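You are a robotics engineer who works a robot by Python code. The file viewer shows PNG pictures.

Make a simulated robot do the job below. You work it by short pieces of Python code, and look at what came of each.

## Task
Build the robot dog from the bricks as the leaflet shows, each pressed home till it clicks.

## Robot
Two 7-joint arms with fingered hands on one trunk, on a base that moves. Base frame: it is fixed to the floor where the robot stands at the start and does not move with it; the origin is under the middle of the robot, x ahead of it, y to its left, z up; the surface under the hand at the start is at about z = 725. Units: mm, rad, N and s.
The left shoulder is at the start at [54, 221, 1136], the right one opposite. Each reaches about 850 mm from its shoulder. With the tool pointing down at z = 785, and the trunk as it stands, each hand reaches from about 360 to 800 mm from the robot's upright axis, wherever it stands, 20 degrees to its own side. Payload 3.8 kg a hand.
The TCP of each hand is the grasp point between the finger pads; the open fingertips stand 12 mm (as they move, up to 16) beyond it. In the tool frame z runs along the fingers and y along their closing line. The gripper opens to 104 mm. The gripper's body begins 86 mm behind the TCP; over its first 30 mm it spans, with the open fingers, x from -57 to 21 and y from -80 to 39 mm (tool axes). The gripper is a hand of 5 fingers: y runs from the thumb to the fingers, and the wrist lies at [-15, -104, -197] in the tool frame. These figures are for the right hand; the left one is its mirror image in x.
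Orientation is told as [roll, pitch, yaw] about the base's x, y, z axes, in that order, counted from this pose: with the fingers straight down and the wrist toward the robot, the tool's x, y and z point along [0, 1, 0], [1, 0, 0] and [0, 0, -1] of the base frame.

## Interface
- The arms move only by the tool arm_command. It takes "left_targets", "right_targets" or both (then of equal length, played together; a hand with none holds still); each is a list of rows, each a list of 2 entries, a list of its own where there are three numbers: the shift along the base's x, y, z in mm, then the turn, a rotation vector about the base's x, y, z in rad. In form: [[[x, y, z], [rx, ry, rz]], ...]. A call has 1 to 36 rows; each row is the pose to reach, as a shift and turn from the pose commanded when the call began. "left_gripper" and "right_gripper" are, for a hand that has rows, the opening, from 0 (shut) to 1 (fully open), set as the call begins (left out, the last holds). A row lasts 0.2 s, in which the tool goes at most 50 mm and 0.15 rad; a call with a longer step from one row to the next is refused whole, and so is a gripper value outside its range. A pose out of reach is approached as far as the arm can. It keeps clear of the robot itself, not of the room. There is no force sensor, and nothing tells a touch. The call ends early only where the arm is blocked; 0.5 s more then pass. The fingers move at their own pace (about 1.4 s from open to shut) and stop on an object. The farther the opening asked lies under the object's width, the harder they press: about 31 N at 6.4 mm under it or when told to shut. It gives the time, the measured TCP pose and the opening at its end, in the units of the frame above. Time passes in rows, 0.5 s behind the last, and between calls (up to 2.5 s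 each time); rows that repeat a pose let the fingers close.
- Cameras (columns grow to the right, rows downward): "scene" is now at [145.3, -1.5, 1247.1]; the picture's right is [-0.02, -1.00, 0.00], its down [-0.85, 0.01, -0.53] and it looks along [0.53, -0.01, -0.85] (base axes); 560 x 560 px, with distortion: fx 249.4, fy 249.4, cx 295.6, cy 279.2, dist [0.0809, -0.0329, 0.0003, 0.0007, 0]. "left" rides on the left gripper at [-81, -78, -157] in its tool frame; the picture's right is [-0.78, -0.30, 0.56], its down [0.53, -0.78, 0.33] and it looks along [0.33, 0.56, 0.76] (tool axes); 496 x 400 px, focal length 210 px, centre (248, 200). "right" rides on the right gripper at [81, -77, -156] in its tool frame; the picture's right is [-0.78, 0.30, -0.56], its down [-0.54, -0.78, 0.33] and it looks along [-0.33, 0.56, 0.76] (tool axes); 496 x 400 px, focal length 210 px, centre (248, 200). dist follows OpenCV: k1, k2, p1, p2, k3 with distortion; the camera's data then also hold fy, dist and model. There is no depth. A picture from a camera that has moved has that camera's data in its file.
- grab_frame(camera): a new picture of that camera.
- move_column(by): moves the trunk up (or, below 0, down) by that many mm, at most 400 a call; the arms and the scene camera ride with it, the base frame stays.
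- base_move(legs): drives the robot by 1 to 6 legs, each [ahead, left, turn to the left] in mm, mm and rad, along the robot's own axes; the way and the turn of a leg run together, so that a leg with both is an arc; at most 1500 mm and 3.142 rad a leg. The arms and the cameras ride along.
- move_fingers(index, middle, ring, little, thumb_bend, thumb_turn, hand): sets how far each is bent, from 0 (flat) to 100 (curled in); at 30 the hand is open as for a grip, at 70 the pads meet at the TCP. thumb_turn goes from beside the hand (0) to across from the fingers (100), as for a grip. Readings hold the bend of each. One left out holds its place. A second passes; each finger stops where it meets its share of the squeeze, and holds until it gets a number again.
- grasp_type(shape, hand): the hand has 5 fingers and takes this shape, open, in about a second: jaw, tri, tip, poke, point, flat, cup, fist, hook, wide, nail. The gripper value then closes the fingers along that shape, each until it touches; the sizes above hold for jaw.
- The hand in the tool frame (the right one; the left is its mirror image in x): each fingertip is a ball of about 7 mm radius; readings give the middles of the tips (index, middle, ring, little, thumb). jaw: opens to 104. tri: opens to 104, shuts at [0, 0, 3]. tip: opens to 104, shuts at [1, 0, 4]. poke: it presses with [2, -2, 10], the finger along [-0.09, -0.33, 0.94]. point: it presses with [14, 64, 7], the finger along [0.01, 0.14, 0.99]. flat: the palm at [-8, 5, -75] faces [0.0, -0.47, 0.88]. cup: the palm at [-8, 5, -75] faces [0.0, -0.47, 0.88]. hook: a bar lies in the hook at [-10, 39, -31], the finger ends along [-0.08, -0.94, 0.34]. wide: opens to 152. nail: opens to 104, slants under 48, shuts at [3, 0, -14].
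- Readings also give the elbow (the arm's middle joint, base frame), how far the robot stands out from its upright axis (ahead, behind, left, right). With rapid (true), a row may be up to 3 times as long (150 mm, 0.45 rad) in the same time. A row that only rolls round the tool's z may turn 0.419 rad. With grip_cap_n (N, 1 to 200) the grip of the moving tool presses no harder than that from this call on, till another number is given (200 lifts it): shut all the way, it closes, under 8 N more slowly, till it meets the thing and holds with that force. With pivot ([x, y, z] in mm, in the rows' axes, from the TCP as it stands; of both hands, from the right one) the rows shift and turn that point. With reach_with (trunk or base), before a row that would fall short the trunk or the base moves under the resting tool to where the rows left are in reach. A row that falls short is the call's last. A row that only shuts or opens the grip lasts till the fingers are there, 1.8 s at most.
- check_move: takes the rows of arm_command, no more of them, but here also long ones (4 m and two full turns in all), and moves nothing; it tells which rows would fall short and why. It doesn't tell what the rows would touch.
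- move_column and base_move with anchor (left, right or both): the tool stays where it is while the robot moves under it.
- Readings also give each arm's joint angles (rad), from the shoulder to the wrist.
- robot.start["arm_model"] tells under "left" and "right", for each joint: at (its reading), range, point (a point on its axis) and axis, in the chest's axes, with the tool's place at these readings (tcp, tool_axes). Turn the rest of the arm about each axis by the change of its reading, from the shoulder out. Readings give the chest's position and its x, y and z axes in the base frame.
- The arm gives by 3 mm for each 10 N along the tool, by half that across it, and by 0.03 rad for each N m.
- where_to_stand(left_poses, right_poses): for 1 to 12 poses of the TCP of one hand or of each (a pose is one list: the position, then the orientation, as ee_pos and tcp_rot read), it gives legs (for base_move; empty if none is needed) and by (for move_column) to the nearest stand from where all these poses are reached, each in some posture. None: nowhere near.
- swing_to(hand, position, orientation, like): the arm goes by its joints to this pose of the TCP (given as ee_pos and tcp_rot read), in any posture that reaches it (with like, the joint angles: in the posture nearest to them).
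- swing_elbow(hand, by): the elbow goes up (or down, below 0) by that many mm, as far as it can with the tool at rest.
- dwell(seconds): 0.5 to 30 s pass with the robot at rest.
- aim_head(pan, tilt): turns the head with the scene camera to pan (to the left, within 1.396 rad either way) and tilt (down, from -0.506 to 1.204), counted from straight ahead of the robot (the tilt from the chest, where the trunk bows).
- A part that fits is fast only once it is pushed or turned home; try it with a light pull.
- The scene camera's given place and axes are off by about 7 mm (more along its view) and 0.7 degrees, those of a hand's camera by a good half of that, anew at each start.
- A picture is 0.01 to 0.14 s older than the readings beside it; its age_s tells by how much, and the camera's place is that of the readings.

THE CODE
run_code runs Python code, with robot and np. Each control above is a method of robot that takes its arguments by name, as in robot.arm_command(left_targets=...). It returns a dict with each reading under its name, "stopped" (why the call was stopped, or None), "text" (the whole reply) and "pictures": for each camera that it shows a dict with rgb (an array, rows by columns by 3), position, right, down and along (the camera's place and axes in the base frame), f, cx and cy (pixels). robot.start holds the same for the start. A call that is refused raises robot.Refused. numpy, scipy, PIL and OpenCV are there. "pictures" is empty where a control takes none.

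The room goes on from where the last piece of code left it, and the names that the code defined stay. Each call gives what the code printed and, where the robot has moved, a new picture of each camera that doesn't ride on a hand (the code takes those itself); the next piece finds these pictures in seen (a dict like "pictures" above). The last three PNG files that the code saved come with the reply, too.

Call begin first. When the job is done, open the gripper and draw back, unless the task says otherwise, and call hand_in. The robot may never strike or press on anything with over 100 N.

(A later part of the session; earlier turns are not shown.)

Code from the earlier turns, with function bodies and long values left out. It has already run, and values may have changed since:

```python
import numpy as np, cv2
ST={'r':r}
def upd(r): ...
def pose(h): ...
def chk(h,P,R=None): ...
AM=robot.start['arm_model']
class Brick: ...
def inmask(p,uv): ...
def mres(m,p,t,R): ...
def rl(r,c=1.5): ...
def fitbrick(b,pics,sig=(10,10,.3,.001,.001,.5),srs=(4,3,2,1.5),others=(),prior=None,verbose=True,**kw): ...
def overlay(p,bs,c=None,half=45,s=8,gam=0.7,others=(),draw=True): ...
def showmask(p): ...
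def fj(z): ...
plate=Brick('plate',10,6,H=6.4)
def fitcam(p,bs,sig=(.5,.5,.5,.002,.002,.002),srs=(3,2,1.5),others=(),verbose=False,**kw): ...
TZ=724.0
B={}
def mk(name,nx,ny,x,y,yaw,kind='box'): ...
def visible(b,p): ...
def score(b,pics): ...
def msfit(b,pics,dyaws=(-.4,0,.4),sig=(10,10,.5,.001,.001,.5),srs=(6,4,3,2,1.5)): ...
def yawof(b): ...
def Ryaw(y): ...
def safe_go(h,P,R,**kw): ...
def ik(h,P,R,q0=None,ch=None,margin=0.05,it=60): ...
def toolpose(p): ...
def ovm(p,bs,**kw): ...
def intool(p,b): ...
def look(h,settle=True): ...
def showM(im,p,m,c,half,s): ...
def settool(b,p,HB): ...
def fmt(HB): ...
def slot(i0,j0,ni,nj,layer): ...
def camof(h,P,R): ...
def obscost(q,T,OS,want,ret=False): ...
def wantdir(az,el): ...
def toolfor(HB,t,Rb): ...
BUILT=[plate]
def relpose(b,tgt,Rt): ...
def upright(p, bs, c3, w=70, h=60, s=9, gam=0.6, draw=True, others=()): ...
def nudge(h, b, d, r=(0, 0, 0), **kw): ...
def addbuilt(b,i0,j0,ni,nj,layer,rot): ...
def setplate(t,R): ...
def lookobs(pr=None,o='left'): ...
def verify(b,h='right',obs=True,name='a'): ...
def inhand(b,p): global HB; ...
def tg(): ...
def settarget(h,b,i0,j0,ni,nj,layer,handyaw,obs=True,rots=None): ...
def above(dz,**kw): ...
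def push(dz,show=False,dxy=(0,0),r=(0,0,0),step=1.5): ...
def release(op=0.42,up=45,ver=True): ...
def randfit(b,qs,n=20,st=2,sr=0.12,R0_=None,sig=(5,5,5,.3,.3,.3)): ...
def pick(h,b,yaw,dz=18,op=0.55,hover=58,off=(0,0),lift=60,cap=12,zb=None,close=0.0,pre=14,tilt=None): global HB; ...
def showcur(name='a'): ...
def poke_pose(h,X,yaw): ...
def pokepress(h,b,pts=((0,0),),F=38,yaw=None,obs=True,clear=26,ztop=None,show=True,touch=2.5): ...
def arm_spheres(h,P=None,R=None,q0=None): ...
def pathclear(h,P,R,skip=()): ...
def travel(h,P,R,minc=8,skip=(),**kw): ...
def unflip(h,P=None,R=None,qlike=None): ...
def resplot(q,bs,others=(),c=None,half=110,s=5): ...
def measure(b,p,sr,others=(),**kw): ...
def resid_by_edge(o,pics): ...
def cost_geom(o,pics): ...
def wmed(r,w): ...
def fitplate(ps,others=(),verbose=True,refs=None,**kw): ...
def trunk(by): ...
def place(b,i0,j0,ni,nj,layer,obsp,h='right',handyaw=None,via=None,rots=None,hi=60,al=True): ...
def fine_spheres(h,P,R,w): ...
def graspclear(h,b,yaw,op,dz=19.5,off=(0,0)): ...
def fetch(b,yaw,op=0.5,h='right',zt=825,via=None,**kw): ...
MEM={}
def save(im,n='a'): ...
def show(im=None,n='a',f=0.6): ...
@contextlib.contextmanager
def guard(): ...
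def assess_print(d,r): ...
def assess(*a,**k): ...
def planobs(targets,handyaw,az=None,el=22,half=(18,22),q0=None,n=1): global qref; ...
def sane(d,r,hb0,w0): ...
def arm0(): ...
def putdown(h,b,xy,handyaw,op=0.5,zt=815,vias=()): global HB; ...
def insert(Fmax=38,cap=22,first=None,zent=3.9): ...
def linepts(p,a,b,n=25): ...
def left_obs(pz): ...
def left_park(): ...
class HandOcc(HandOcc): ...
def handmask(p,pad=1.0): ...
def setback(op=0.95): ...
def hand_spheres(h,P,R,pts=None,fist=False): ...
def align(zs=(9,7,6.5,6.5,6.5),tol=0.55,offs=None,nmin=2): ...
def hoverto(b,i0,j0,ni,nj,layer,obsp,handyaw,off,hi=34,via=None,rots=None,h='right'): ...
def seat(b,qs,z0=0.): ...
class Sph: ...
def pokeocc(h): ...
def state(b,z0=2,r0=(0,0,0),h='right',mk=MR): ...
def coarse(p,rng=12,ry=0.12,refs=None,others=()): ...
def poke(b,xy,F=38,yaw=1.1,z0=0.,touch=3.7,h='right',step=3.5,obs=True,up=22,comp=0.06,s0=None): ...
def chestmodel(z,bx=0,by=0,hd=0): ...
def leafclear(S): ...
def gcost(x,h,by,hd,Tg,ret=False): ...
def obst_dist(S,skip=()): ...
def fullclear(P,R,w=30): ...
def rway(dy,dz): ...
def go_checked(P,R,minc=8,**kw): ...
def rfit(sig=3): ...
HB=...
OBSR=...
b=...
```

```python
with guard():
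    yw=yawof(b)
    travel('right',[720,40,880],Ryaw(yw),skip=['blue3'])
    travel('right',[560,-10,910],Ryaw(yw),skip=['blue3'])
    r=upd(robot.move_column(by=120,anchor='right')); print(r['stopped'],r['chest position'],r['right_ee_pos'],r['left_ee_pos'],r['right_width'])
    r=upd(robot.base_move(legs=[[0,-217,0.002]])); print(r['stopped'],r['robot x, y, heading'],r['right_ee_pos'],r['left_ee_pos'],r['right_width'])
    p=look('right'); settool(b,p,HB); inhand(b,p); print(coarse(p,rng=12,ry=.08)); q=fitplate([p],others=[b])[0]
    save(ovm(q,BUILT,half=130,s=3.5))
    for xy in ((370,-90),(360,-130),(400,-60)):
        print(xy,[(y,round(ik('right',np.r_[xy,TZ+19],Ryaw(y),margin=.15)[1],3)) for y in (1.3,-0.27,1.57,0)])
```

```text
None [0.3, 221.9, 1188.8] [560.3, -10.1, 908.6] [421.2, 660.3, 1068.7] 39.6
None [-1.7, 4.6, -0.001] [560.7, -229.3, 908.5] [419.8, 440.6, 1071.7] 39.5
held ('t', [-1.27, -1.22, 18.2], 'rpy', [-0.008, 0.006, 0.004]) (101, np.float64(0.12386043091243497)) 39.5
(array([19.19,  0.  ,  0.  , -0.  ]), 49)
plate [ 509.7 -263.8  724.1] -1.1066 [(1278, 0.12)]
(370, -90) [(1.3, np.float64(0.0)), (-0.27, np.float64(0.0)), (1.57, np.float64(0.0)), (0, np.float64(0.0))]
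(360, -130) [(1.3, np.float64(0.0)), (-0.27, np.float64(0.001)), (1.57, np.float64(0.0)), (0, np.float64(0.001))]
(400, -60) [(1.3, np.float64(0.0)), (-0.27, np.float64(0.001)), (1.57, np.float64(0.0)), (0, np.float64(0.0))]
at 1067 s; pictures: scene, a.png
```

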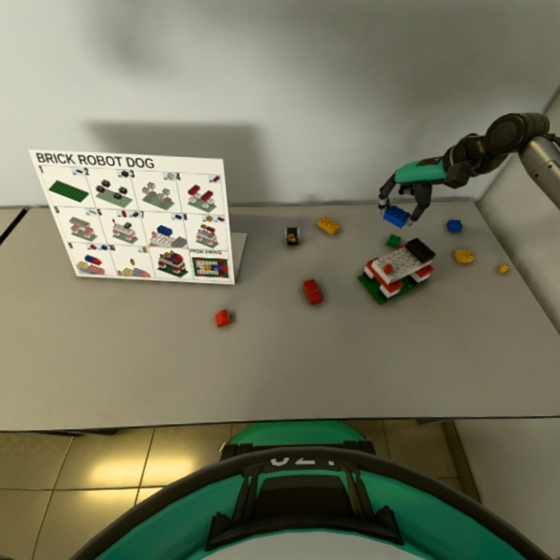

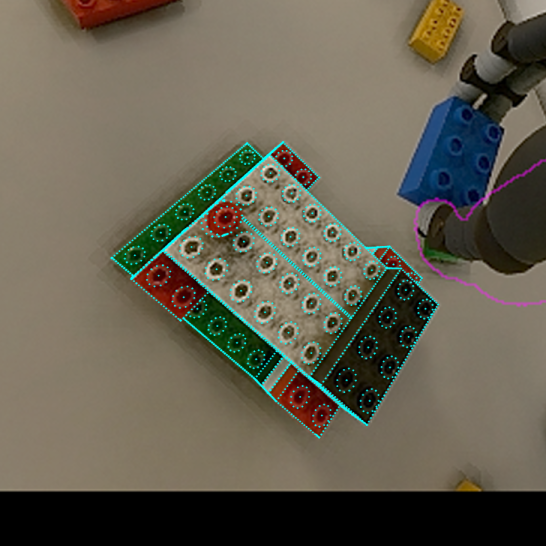

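```python
with guard():
    travel('right',[400,-80,890],Ryaw(1.2),skip=['blue3'])
    putdown('right',b,(370,-60),1.45,op=0.66)
    print(b.t,yawof(b),ST['r']['right_joint angles'])
```

```text
held ('t', [-0.92, -1.3, 18.16], 'rpy', [-0.0, 0.005, -0.006]) (102, np.float64(0.20310805724869357)) 39.6
blue3 [370.35 -60.44 724.06] [-0.    -0.     1.483] sd [0.14 0.14 0.2 ] [0.001 0.001 0.007] n,med 133 0.13
[370.34998364 -60.44281777 724.05625741] 1.483073862163159 [0.473, 0.749, -0.805, 1.979, 1.171, -1.122, -0.684]
at 1077 s; pictures: scene, a.png
```

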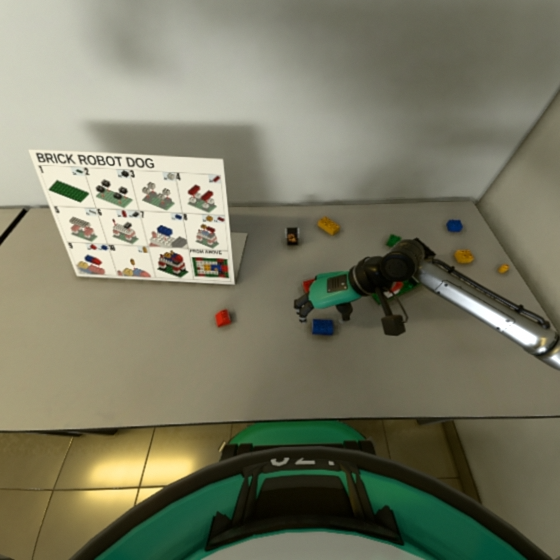

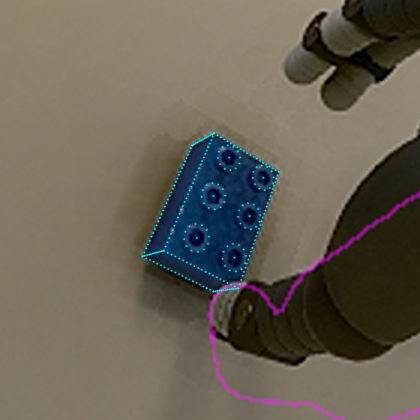

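View /workdir/runs/start0/row1.png

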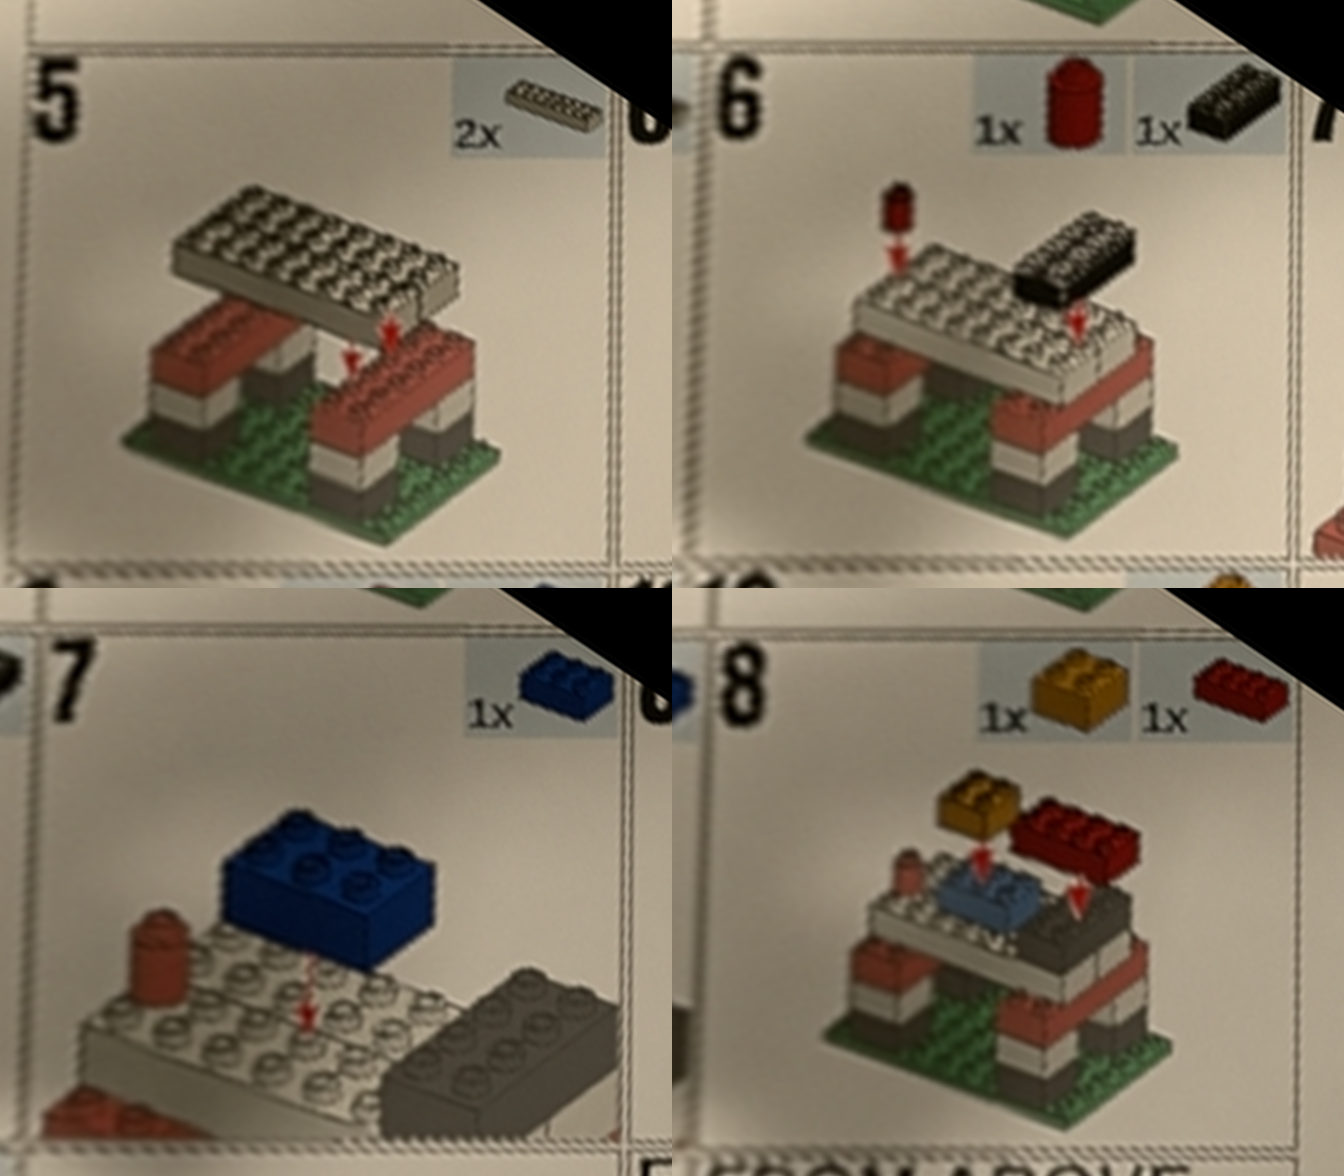

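View /workdir/runs/start0/row2.png

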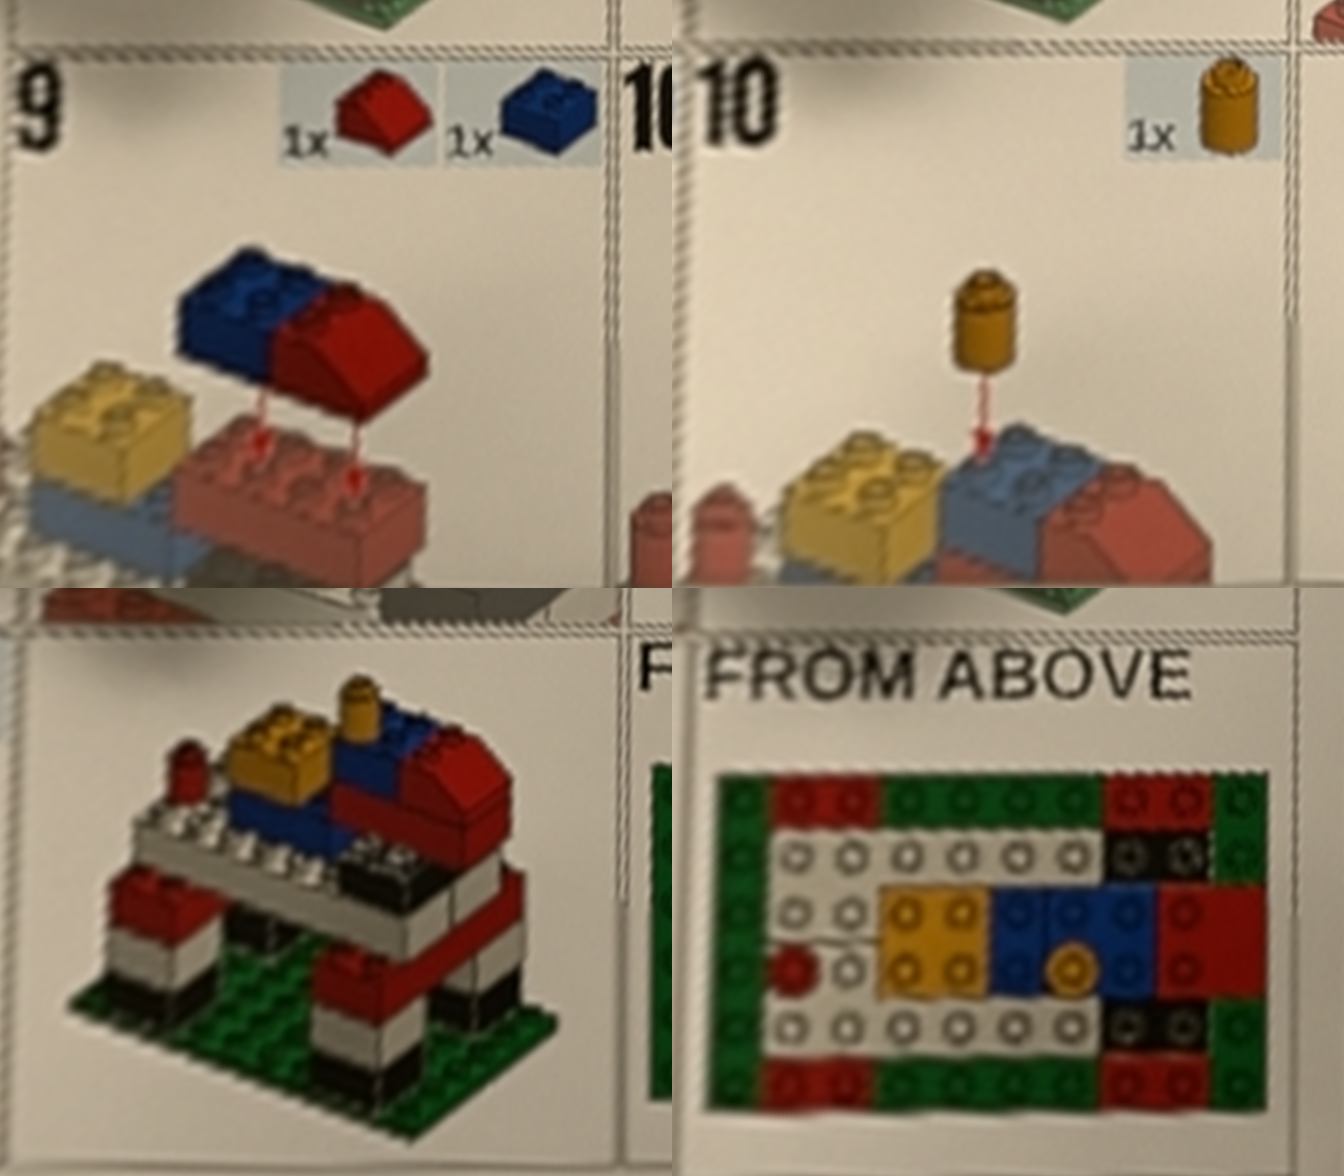

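```python
with guard():
    travel('left',[420,340,950],Ryaw(0))
    P,R=pose('right'); travel('right',[P[0],P[1],830],R,minc=0)
    travel('right',[380,-60,830],Ryaw(0.7),grip=0.5)
    travel('right',[370,-60,830],Ryaw(-0.09))
    print(ST['r']['right_joint angles'])
    pick('right',b,-0.09,dz=19.5,op=0.5,lift=70)
    OBS7=planobs([slot(3,2,3,2,4)],0.47,el=24,half=(24,18),n=3)
```

```text
[0.202, 0.415, -0.791, 2.278, -0.162, -1.665, 0.93]
hover fit [369.2 -60.4 724.1] 1.488 (120, np.float64(0.1718011859912198))
before ('t', [-0.17, -0.35, 18.75], 'rpy', [-0.006, -0.005, 1.559])
closed 26.2 [[8.6, 19.8, 3.7], [-8.7, 20.0, 4.2], [0.2, -22.1, 3.3]]
held ('t', [-0.62, -0.27, 18.8], 'rpy', [-0.002, 0.004, 1.574]) (90, np.float64(0.09405090535347647)) 26.8
{'P': [604.0, -208.0, 784.0], 'rpy': [-0.42, -0.5, -0.45], 'dist': 147.0, 'az': 114.0, 'el': 35.0, 'cl': 29.0, 'tb': 45.0, 'sd': 9.0, 'uv': [390.0, 200.0], 'q': [0.96, -0.12, -1.24, 0.69, 0.72, -0.06, 0.48]}
at 1092 s; pictures: scene, a.png
```

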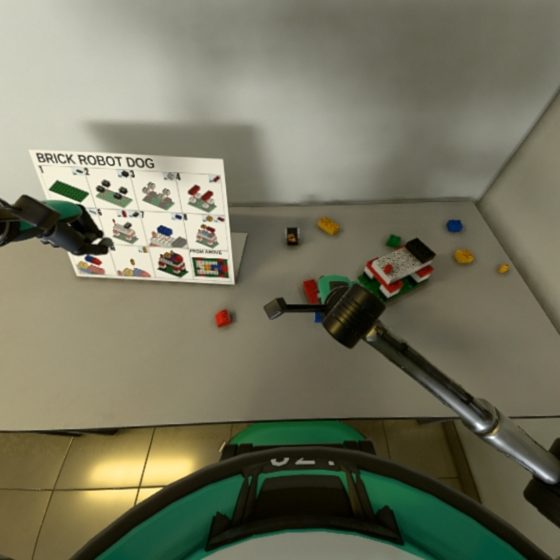

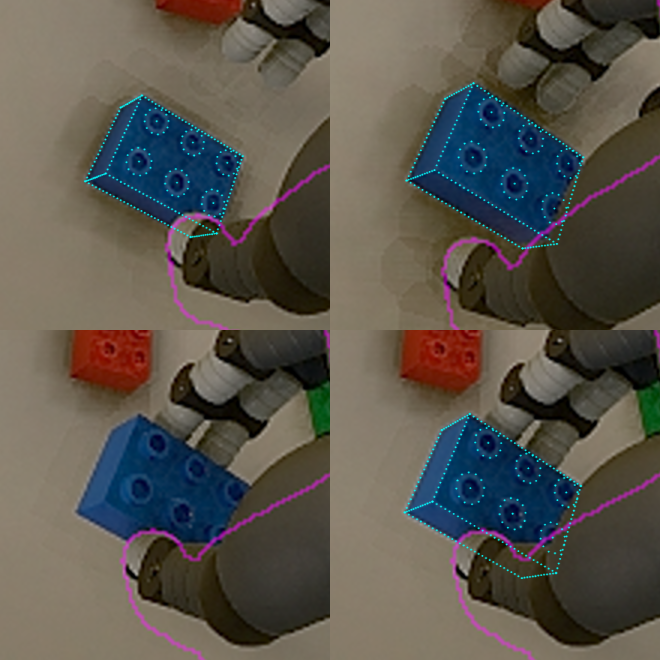

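```python
OBS7=(OBSR[0]+np.array([0,0,8.]),OBSR[1])
with guard():
    place(b,3,2,3,2,4,OBS7,via=([400,-120],Ryaw(0.3)))
```

```text
seat tool pose [ 506.2 -256.   826.1] [0.004 0.002 0.461]
coarse (array([13.84, -1.  , -2.  , -0.01]), 42)
plate [ 508.  -263.1  724.1] -1.1088 [(1382, 0.16)]
held ('t', [-0.63, -0.23, 18.91], 'rpy', [0.0, 0.011, 1.583]) (88, np.float64(0.15537019988997475)) 26.8
off [-0.77 -1.17 14.56] rot [0.008 0.002 0.01 ] q 0.22 0.17 hand [-0.4 -0.2 18.9] w 27.0
off [-0.19 -0.08  9.66] rot [ 0.005 -0.007 -0.036] q 0.27 0.17 hand [-0.1 -0.4 18.8] w 27.5
off [0.06 0.2  6.51] rot [-0.001  0.004 -0.003] q 0.26 0.16 hand [-0.5 -0.3 19.3] w 27.1
at 1105 s; pictures: scene, a.png
```

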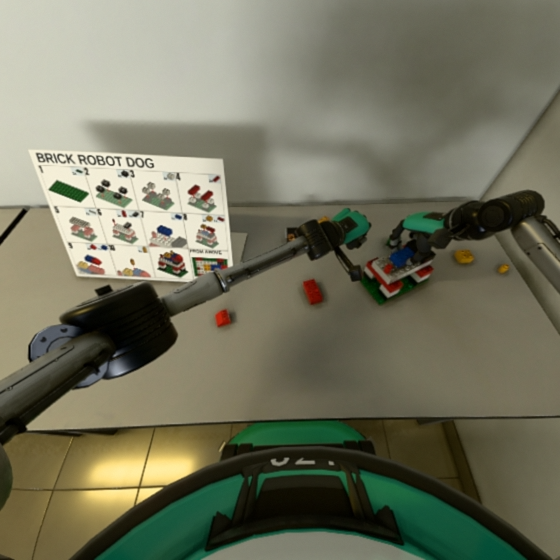

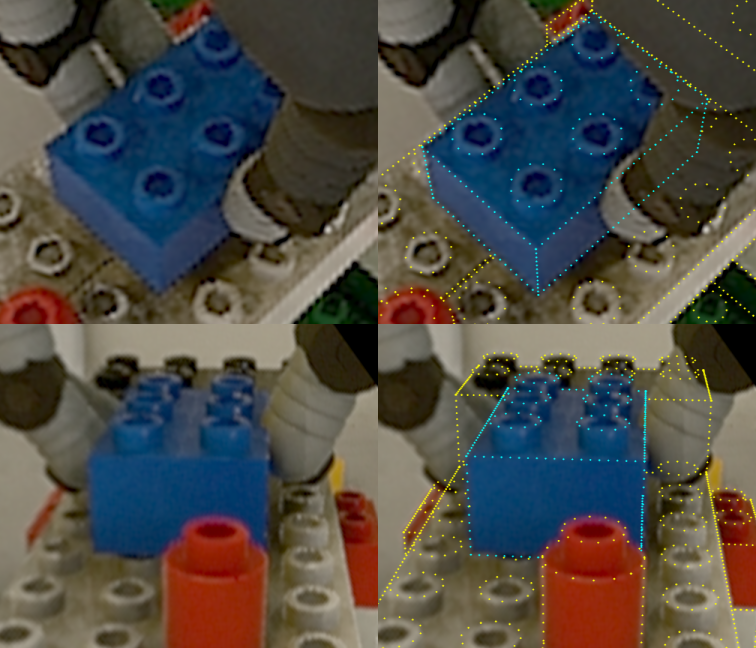

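```python
with guard():
    insert(Fmax=45)
```

```text
off [-0.12  0.26  3.58] rot [ 0.008  0.    -0.   ] q 0.22 0.17 hand [-0.6 -0.1 18.7] w 27.5
   force ~ 1.0 N
off [0.   0.38 3.39] rot [ 0.002 -0.005  0.002] q 0.25 0.2 hand [-0.7 -0.3 18.5] w 27.9
   force ~ 7.9 N
off [-0.02  0.4   3.23] rot [ 0.008 -0.01   0.004] q 0.27 0.18 hand [-0.5 -0.2 17.9] w 26.2
   force ~ 15.5 N
off [-0.1   0.45  3.03] rot [ 0.008 -0.011  0.004] q 0.32 0.17 hand [-0.5 -0.2 17.6] w 26.5
   force ~ 23.8 N
off [0.06 0.18 0.86] rot [-0.004 -0.025 -0.002] q 0.3 0.15 hand [-0.6 -0.6 17.3] w 26.5
   force ~ 25.7 N
off [0.02 0.13 0.07] rot [-0.002 -0.011 -0.002] q 0.28 0.13 hand [-0.6 -0.7 17.2] w 26.6
   force ~ 32.6 N
off [-0.02  0.15  0.05] rot [-0.003 -0.009  0.002] q 0.29 0.16 hand [-0.6 -1.  16.8] w 26.4
   force ~ 41.2 N
off [-0.07  0.13  0.16] rot [-0.004 -0.01   0.003] q 0.25 0.17 hand [-0.5 -1.1 16.6] w 26.7
   force ~ 45.8 N
at 1114 s; pictures: scene, a.png
```

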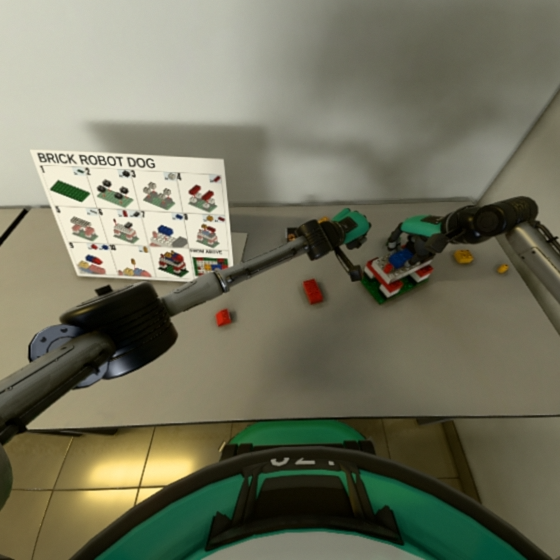

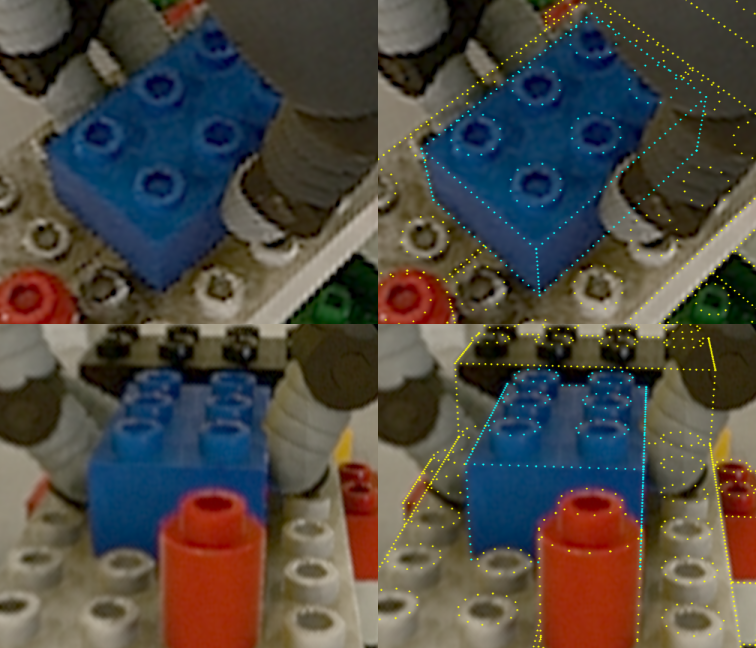

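```python
with guard():
    qs=release()
    b=B['yellow2']; print(b.t,yawof(b))
    for nm in ('yellow2','blue2','yround'):
        o=B[nm]
        for yw in (yawof(o),yawof(o)+np.pi/2,yawof(o)-np.pi/2):
            q,e,pts=ik('right',np.r_[o.t[:2],TZ+19.5],Ryaw(yw),margin=.1)
            print(nm,round(yw,2),graspclear('right',o,yw,0.5),round(e,3),q.round(2),pts[3].round())
```

```text
plate [ 508.4 -263.5  724.1] -1.1065 [(1278, 0.19), (793, 0.25)]
blue3 seat off [0.11 0.16 0.23] [ 0.002 -0.008  0.002] (180, np.float64(0.17197711438327218))
[ 575.31056603 -473.22225024  723.92146747] 0.036542228191589025
yellow2 0.04 [(50, 'blue2'), (57, 'yround'), (66, 'black4')] 0.0 [ 0.53  0.71 -0.18  1.04  0.92 -0.86 -0.33] [ 158. -403.  991.]
yellow2 1.61 [(8, 'rightwall'), (41, 'yround'), (63, 'blue2')] 0.409 [ 1.22  0.56 -0.53  0.13  1.21 -1.63 -2.23] [ 250. -382. 1066.]
yellow2 -1.53 [(35, 'yround'), (63, 'black4'), (78, 'white8b')] 0.0 [ 0.79  0.35 -0.14  0.82 -0.29 -1.41  1.47] [ 236. -313.  989.]
blue2 -0.15 [(49, 'yellow2'), (87, 'backwall'), (89, 'rightwall')] 0.295 [ 1.17  0.43 -0.69  0.13  1.11 -0.6  -0.41] [ 261. -352. 1048.]
blue2 1.42 [(-12, 'rightwall'), (85, 'backwall'), (93, 'yellow2')] 0.813 [ 1.13  0.59 -0.5   0.43  1.22 -1.55 -1.91] [ 291. -346. 1109.]
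blue2 -1.72 [(16, 'backwall'), (58, 'yellow2'), (91, 'rightwall')] 0.443 [ 1.25  0.26 -0.24  0.13 -0.34 -1.21  1.65] [ 288. -297. 1053.]
yround 0.03 [(10, 'rightwall'), (50, 'yellow2'), (102, 'blue2')] 0.0 [ 0.47  0.83 -0.1   0.93  1.15 -0.85 -0.58] [ 138. -430. 1008.]
yround 1.6 [(-76, 'rightwall'), (24, 'yellow2'), (105, 'blue2')] 0.48 [ 1.2   0.7  -0.48  0.13  1.16 -1.71 -2.36] [ 227. -413. 1073.]
yround -1.54 [(26, 'rightwall'), (30, 'yellow2'), (104, 'black4')] 0.001 [ 0.66  0.5  -0.04  0.92 -0.19 -1.36  1.36] [ 200. -355.  982.]
at 1120 s; pictures: scene, a.png
```

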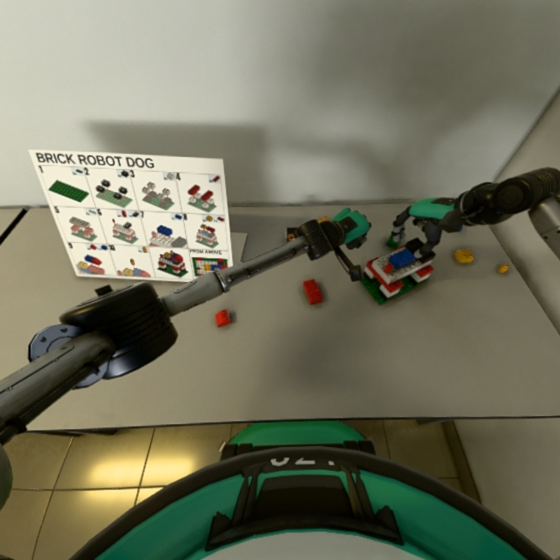

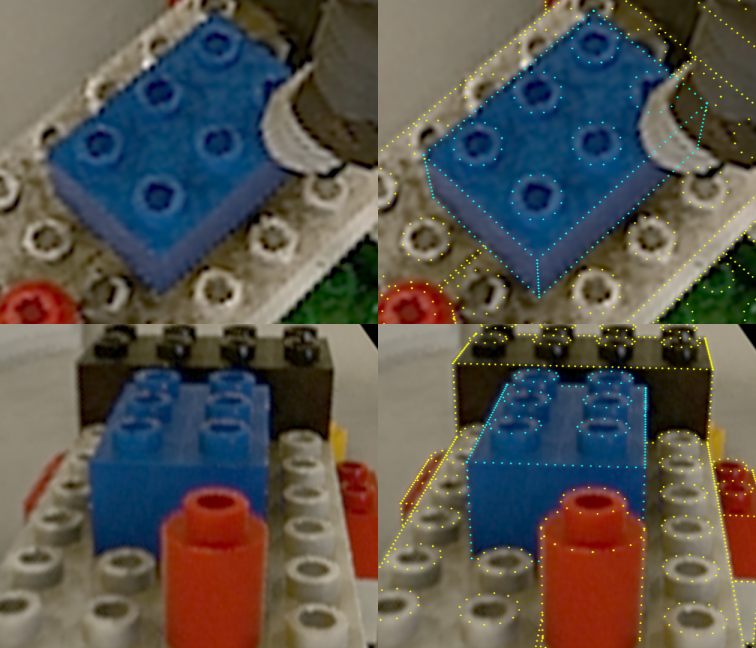

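```python
with guard():
    left_park()
    b=B['red4']; print(b.nx,b.ny,b.t,yawof(b))
    for yw in (yawof(b)+np.pi/2,yawof(b)-np.pi/2):
        q,e,pts=ik('right',np.r_[b.t[:2],TZ+19.5],Ryaw(yw),margin=.1)
        print(round(yw,2),graspclear('right',b,yw,0.5),round(e,3),q.round(2),pts[3].round())
    print(ST['r']['right_joint angles'],AM['right']['range'])
```

```text
4 2 [469.46959191 -44.36401675 724.03546694] 0.28126172105618896
1.85 [(74, 'rround'), (81, 'white8a'), (82, 'plate')] 0.0 [ 0.75  0.35 -0.79  1.25  1.29 -1.39 -1.36] [ 225. -297.  970.]
-1.29 [(82, 'plate'), (86, 'leaflet'), (90, 'red6b')] 0.0 [ 0.44 -0.22 -0.57  1.3  -0.63 -1.87  1.76] [ 157. -137.  927.]
[0.351, 0.796, -0.225, 1.892, 0.925, -1.234, -0.063] [[-1.15192, 2.96706], [-0.40143, 2.56563], [-2.56563, 2.56563], [0.03491, 2.51327], [-2.86234, 2.86234], [-2.00713, 2.00713], [-3.00197, 3.00197]]
at 1125 s; pictures: scene, a.png
```

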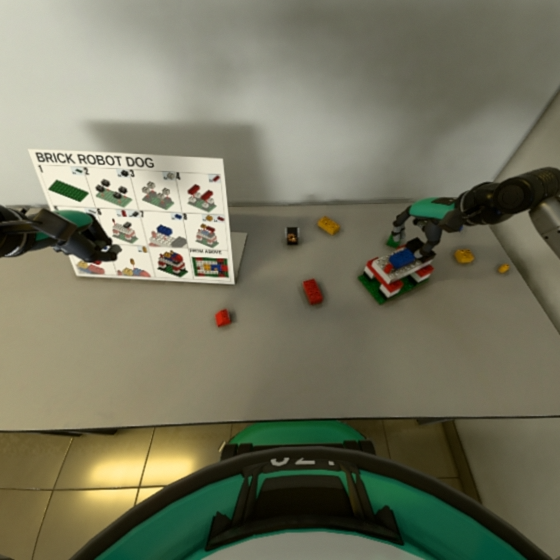

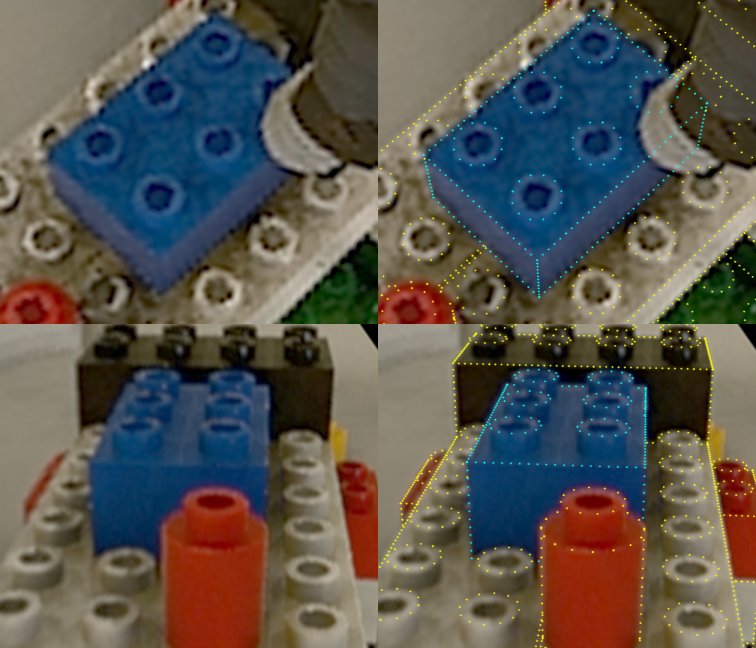

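```python
with guard():
    fetch(b,1.85,op=0.5,via=([480,-120],Ryaw(1.1)),lift=80)
    print(ST['r']['right_joint angles'])
    for dd in ([20,0,22],[30,0,25],[35,5,30],[45,10,35]):
        P=OBS7[0]+plate.R@dd; q,e,pts=ik('left',P,OBS7[1],q0=[0.92,0.03,-1.28,0.98,0.3,-0.33,0.32],margin=.1)
        t=slot(6,2,4,2,5); OS=[]
        for dz in(0,45):
            Pp=t+[0,0,20+dz]; q2,e2,pts2=ik('right',Pp,Ryaw(0.47),margin=.1); OS.append(hand_spheres('right',Pp,Ryaw(0.47),pts2))
        OS=np.vstack(OS+[np.r_[640,3,755,45]]+[np.r_[o.W(np.array([x,0,10])),26] for o in BUILT[1:] for x in np.arange(-o.nx*8+16,o.nx*8-15,16)])
        T=np.array([t+[0,0,10]]+[t+plate.R@[x,y,z] for x in(-32,32) for y in(-16,16) for z in(-3,32)])
        print(dd,round(e,3),obscost(q,T,OS,wantdir(117,22),True))
```

```text
grasp clearance [(74, 'rround'), (81, 'white8a'), (82, 'plate')]
hover fit [469.1 -43.2 724. ] 0.28 (138, np.float64(0.0932864743467108))
before ('t', [0.35, 0.7, 19.6], 'rpy', [0.001, 0.001, -1.572])
closed 27.6 [[9.0, 19.6, 3.5], [-8.5, 18.9, 4.1], [0.5, -21.7, 3.0]]
held ('t', [0.13, 0.05, 19.48], 'rpy', [0.006, -0.006, -1.584]) (107, np.float64(0.12032967058241442)) 27.5
[0.787, 0.384, -0.719, 1.436, 1.309, -1.534, -1.204]
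[20, 0, 22] 0.0 {'P': array([ 599., -176.,  813.]), 'rpy': array([ 0.25, -0.4 , -0.97]), 'dist': np.float64(209.0), 'az': np.float64(121.0), 'el': np.float64(19.0), 'cl': np.float64(47.0), 'tb': np.float64(87.0), 'sd': np.float64(24.0), 'uv': array([323.,  71.]), 'q': array([ 1.01,  0.02, -1.28,  1.06,  0.36, -0.45,  0.32])}
[30, 0, 25] 0.001 {'P': array([ 603., -185.,  816.]), 'rpy': array([ 0.25, -0.4 , -0.97]), 'dist': np.float64(201.0), 'az': np.float64(121.0), 'el': np.float64(21.0), 'cl': np.float64(49.0), 'tb': np.float64(90.0), 'sd': np.float64(29.0), 'uv': array([327.,  78.]), 'q': array([ 1.03, -0.02, -1.29,  1.01,  0.38, -0.44,  0.31])}
[35, 5, 30] 0.001 {'P': array([ 610., -187.,  821.]), 'rpy': array([ 0.25, -0.4 , -0.97]), 'dist': np.float64(198.0), 'az': np.float64(120.0), 'el': np.float64(23.0), 'cl': np.float64(56.0), 'tb': np.float64(95.0), 'sd': np.float64(29.0), 'uv': array([338.,  79.]), 'q': array([ 1.06, -0.03, -1.3 ,  0.97,  0.42, -0.43,  0.3 ])}
[45, 10, 35] 0.0 {'P': array([ 619., -194.,  826.]), 'rpy': array([ 0.25, -0.4 , -0.97]), 'dist': np.float64(190.0), 'az': np.float64(118.0), 'el': np.float64(25.0), 'cl': np.float64(57.0), 'tb': np.float64(100.0), 'sd': np.float64(30.0), 'uv': array([351.,  82.]), 'q': array([ 1.1 , -0.07, -1.32,  0.9 ,  0.47, -0.4 ,  0.28])}
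at 1138 s; pictures: scene, a.png
```

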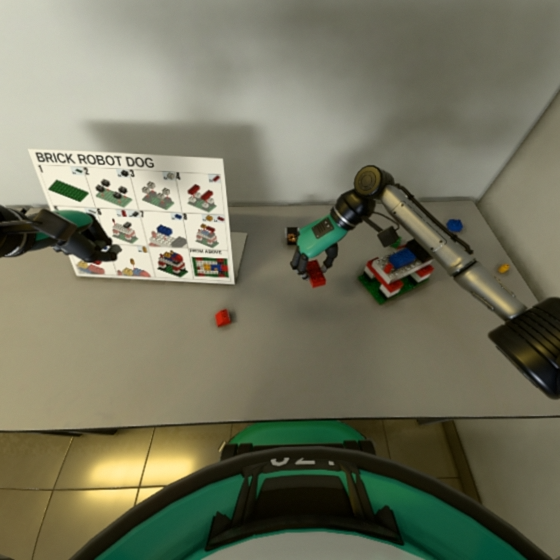

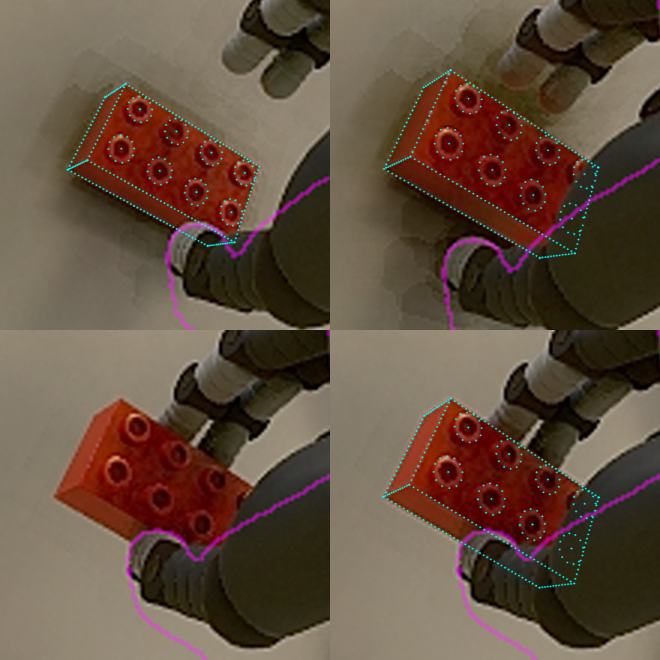

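```python
OBS8=(OBS7[0]+plate.R@[52,10,33],OBS7[1])
with guard():
    place(b,6,2,4,2,5,OBS8,via=([480,-150],Ryaw(1.0)))
```

```text
seat tool pose [ 530.1 -306.6  846. ] [0.006 0.006 0.477]
coarse (array([16.81,  1.  ,  1.  , -0.  ]), 48)
plate [ 510.  -264.   724.1] -1.1051 [(1303, 0.15)]
held ('t', [0.0, -0.1, 19.49], 'rpy', [-0.009, -0.002, -1.587]) (103, np.float64(0.1266198191850666)) 27.3
left at [477.7, 39.7, 917.7] [0.155, -0.291, -0.696] err [2.3 0.3 2.3] [-0.009 -0.004 -0.005] w 0.0
left at [589.4, -132.4, 851.7] [0.248, -0.4, -0.973] err [-0.8 -0.7 -2.8] [0.004 0.001 0.007] w 0.0
off [ 1.42  0.03 17.79] rot [-0.019  0.034  0.017] q 0.22 0.14 hand [ 0.9 -0.7 18.2] w 26.8
off [-0.45 -0.04  9.28] rot [-0.006  0.016 -0.005] q 0.24 0.16 hand [ 1.3 -0.7 18.6] w 26.8
off [0.11 0.15 6.84] rot [-0.001  0.005 -0.005] q 0.28 0.13 hand [ 1.3 -0.7 18.4] w 26.8
at 1152 s; pictures: scene, a.png
```

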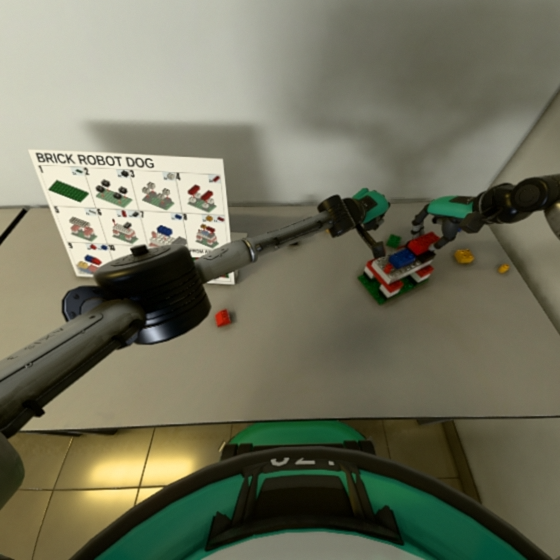

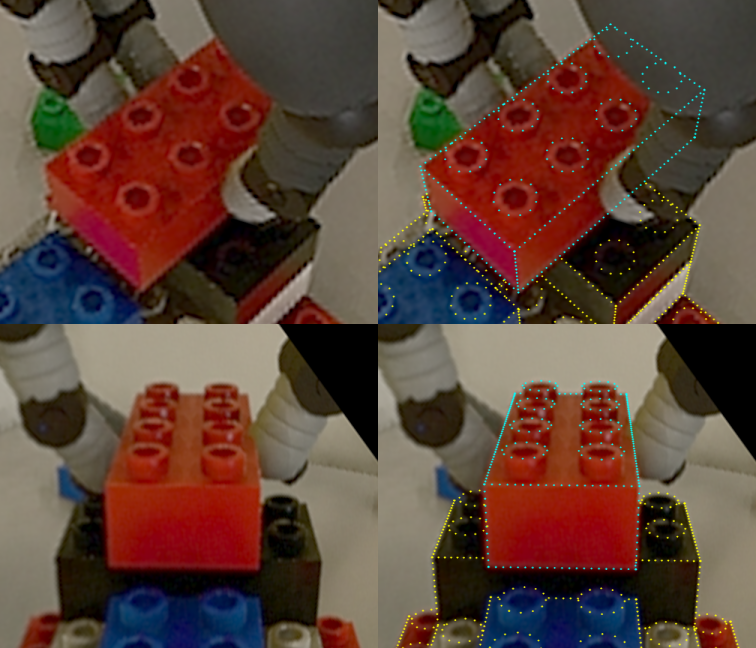

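```python
with guard():
    insert(Fmax=38)
```

```text
off [-0.54  0.    3.66] rot [0.001 0.006 0.003] q 0.26 0.14 hand [ 1.5 -0.7 18.2] w 26.8
   force ~ 2.6 N
off [-0.64  0.02  3.52] rot [0.001 0.009 0.003] q 0.24 0.12 hand [ 1.6 -0.8 17.8] w 26.8
   force ~ 9.1 N
off [-0.62  0.08  3.26] rot [0.011 0.    0.008] q 0.25 0.13 hand [ 1.7 -0.9 17.3] w 25.4
   force ~ 16.5 N
off [-0.43  0.03  1.52] rot [ 0.013 -0.012  0.006] q 0.24 0.13 hand [ 1.4 -1.1 17.1] w 25.6
   force ~ 20.2 N
off [-0.32  0.03  0.14] rot [0.006 0.001 0.006] q 0.24 0.13 hand [ 1.5 -1.  17.1] w 25.5
   force ~ 25.3 N
off [-0.31  0.04 -0.06] rot [0.002 0.001 0.006] q 0.27 0.13 hand [ 1.5 -1.  16.8] w 25.7
   force ~ 33.9 N
off [-0.45 -0.08  0.04] rot [-0.004  0.001  0.004] q 0.25 0.14 hand [ 1.6 -1.2 16.4] w 25.9
   force ~ 37.9 N
at 1161 s; pictures: scene, a.png
```

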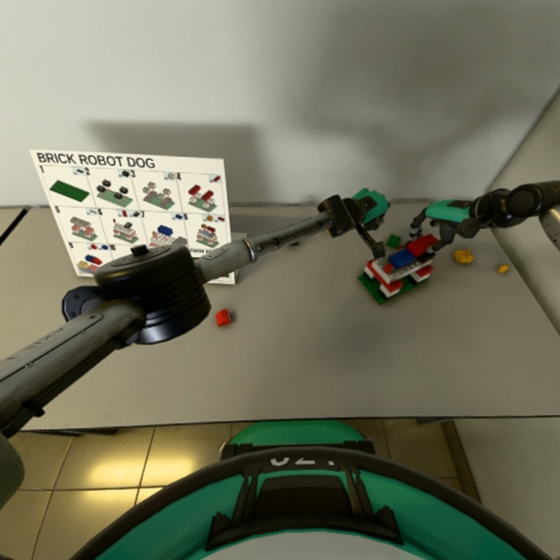

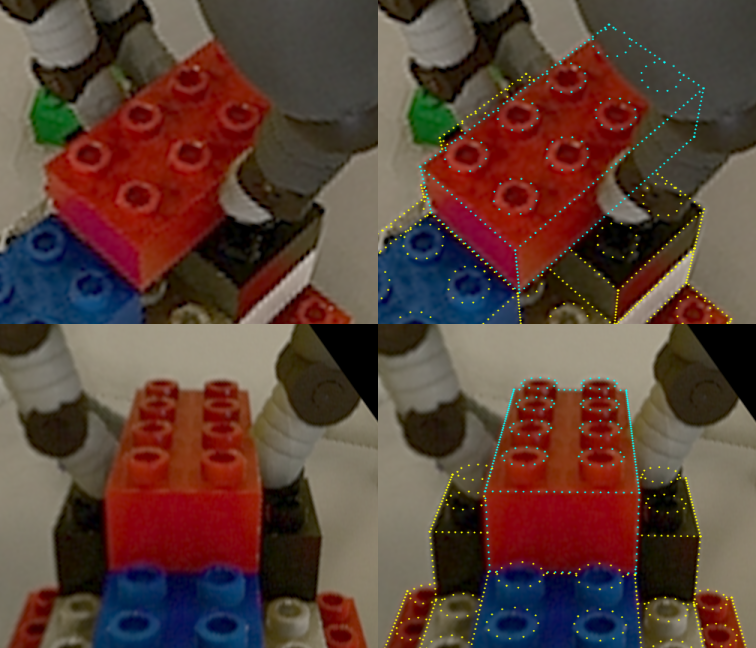

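```python
with guard():
    qs=release(); show(MEM['a'] if 'a' in MEM else list(MEM.values())[-1],'b')
    b=B['yellow2']
    fetch(b,0.04,op=0.5,lift=70)
    print(ST['r']['right_joint angles'],ST['r']['stands out'])
```

```text
plate [ 509.9 -263.9  724.1] -1.1075 [(1145, 0.12), (645, 0.25)]
red4 seat off [-0.39  0.04  0.07] [-0.004  0.001  0.004] (230, np.float64(0.22263802742982836))
grasp clearance [(50, 'blue2'), (55, 'red4'), (57, 'yround')]
right at [575.0, -471.5, 784.5] [-0.003, 0.0, 0.035] err [ 0.3 -1.7 -2.5] [0.003 0.    0.002] w 51.2
hover fit [ 575.4 -473.5  724. ] 0.022 (105, np.float64(0.12515810179588643))
before ('t', [0.25, -1.04, 19.05], 'rpy', [-0.005, 0.001, -0.002])
closed 25.3 [[8.9, 17.6, 3.9], [-9.0, 18.2, 3.9], [-0.1, -23.9, 3.2]]
held ('t', [0.55, -1.6, 19.05], 'rpy', [0.0, -0.004, 0.021]) (80, np.float64(0.11458815041578382)) 25.8
[0.52, 0.798, -0.145, 1.232, 0.911, -1.012, -0.201] [657.0, 316.0, 296.0, 538.0]
at 1178 s; pictures: scene, b.png, a.png
```

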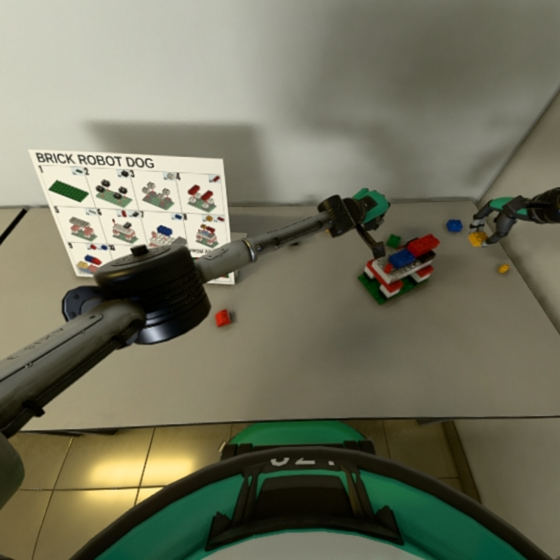

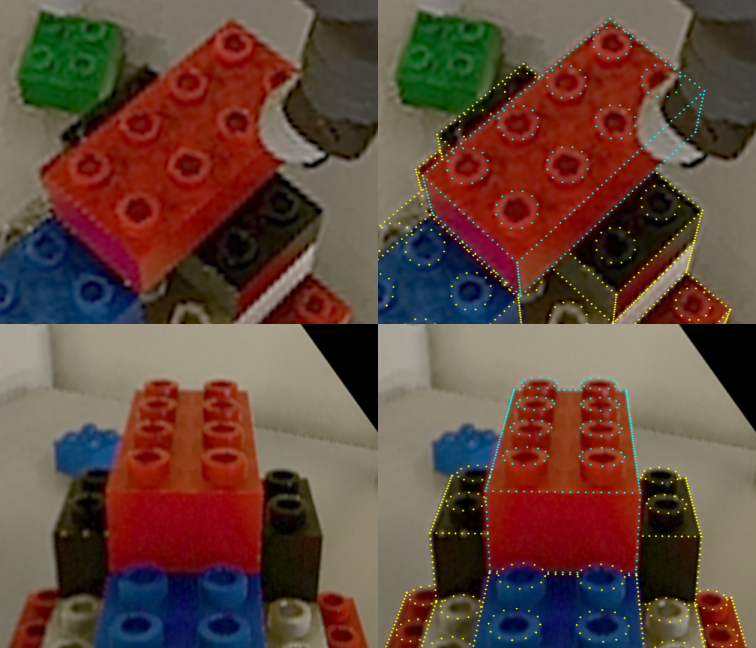

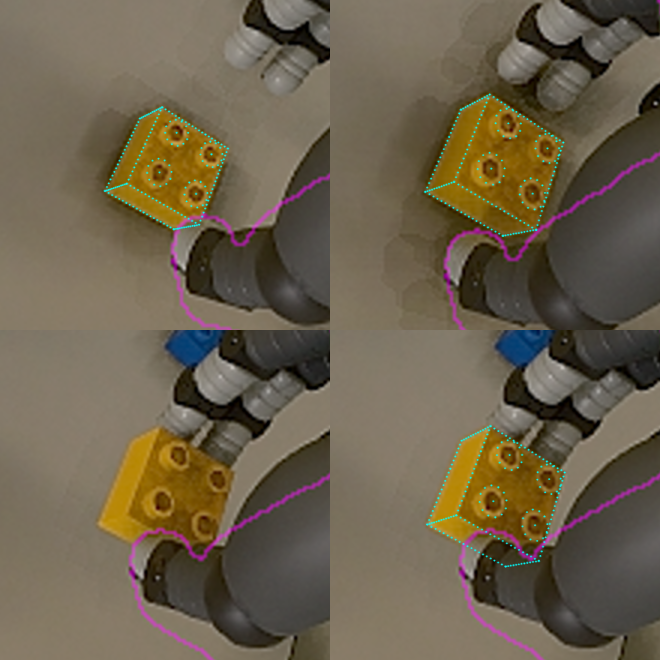

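```python
OBS8b=(OBS7[0]+plate.R@[0,3,22],OBS7[1])
with guard():
    travel('left',*OBS8b)
    place(b,3,2,2,2,5,OBS8b)
```

```text
seat tool pose [ 504.5 -249.4  845.6] [-0.     0.004  0.443]
coarse (array([12.91, -1.  ,  0.  , -0.  ]), 43)
plate [ 509.5 -262.9  724.1] -1.1066 [(1455, 0.16)]
held ('t', [0.33, -1.51, 19.07], 'rpy', [-0.023, 0.006, 0.007]) (82, np.float64(0.10121917267337344)) 24.3
off [-0.41  0.83 15.01] rot [-0.004 -0.001 -0.004] q 0.23 0.17 hand [ 0.5 -1.7 18.8] w 24.3
off [-0.08  0.09  9.46] rot [-0.003  0.001 -0.003] q 0.23 0.18 hand [ 0.5 -1.6 18.9] w 24.3
off [ 0.09 -0.13  7.52] rot [-0.002  0.012  0.053] q 0.21 0.17 hand [ 0.4 -1.9 18.3] w 26.0
off [-0.08  0.55  6.65] rot [-0.004  0.022 -0.013] q 0.26 0.18 hand [ 0.7 -1.7 18.8] w 25.0
off [-0.1  -0.34  6.03] rot [-0.     0.007 -0.009] q 0.24 0.18 hand [ 0.7 -1.5 19.1] w 24.5
at 1187 s; pictures: scene, a.png
```

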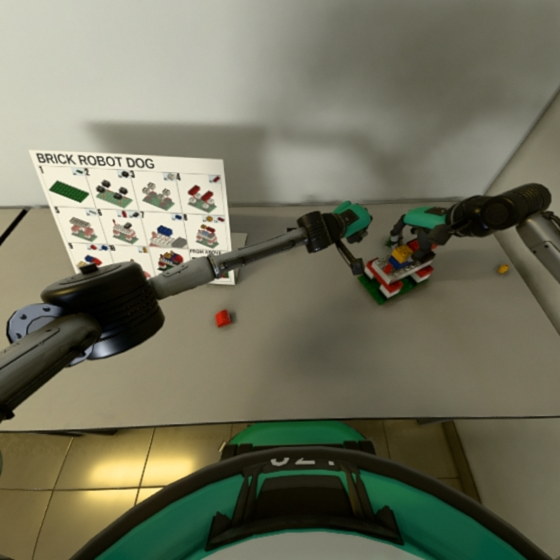

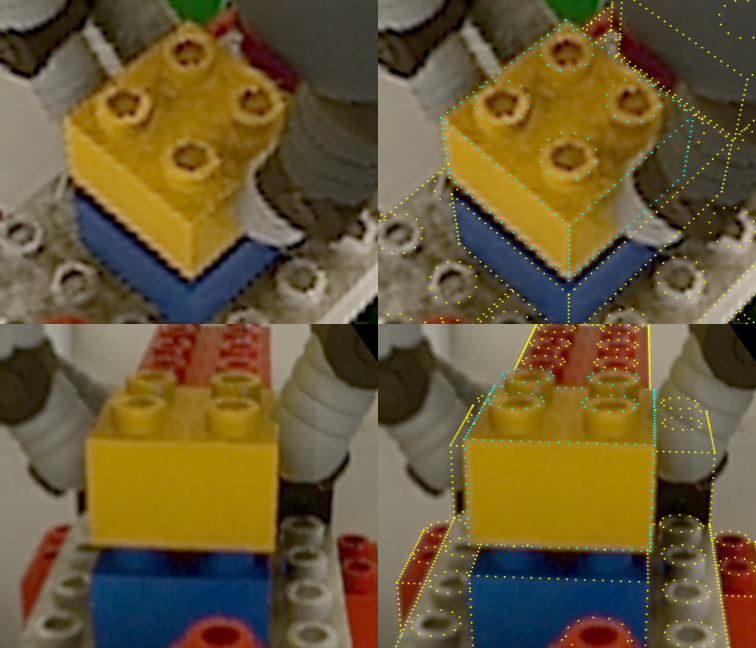

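```python
with guard():
    insert(Fmax=38)
```

```text
off [-0.04  0.29  3.69] rot [-0.002  0.012  0.004] q 0.19 0.18 hand [ 0.9 -1.6 18.7] w 24.5
   force ~ 2.1 N
off [-0.12  0.24  3.38] rot [-0.007  0.009  0.   ] q 0.23 0.21 hand [ 0.9 -1.7 18.5] w 24.5
   force ~ 8.6 N
off [-0.07  0.27  2.99] rot [-0.001  0.01   0.002] q 0.22 0.19 hand [ 0.9 -1.9 18. ] w 22.4
   force ~ 15.7 N
off [0.02 0.33 0.34] rot [-0.     0.014  0.002] q 0.2 0.18 hand [ 0.9 -1.9 18. ] w 22.4
   force ~ 16.9 N
off [0.07 0.28 0.12] rot [-0.005 -0.    -0.005] q 0.23 0.17 hand [ 0.8 -2.1 17.8] w 22.4
   force ~ 25.4 N
off [0.1  0.36 0.1 ] rot [ 0.001 -0.004  0.002] q 0.18 0.16 hand [ 0.7 -2.5 17. ] w 23.7
   force ~ 32.9 N
off [0.11 0.4  0.1 ] rot [ 0.002 -0.005  0.005] q 0.17 0.15 hand [ 0.6 -2.4 16.8] w 24.0
   force ~ 38.5 N
at 1196 s; pictures: scene, a.png
```

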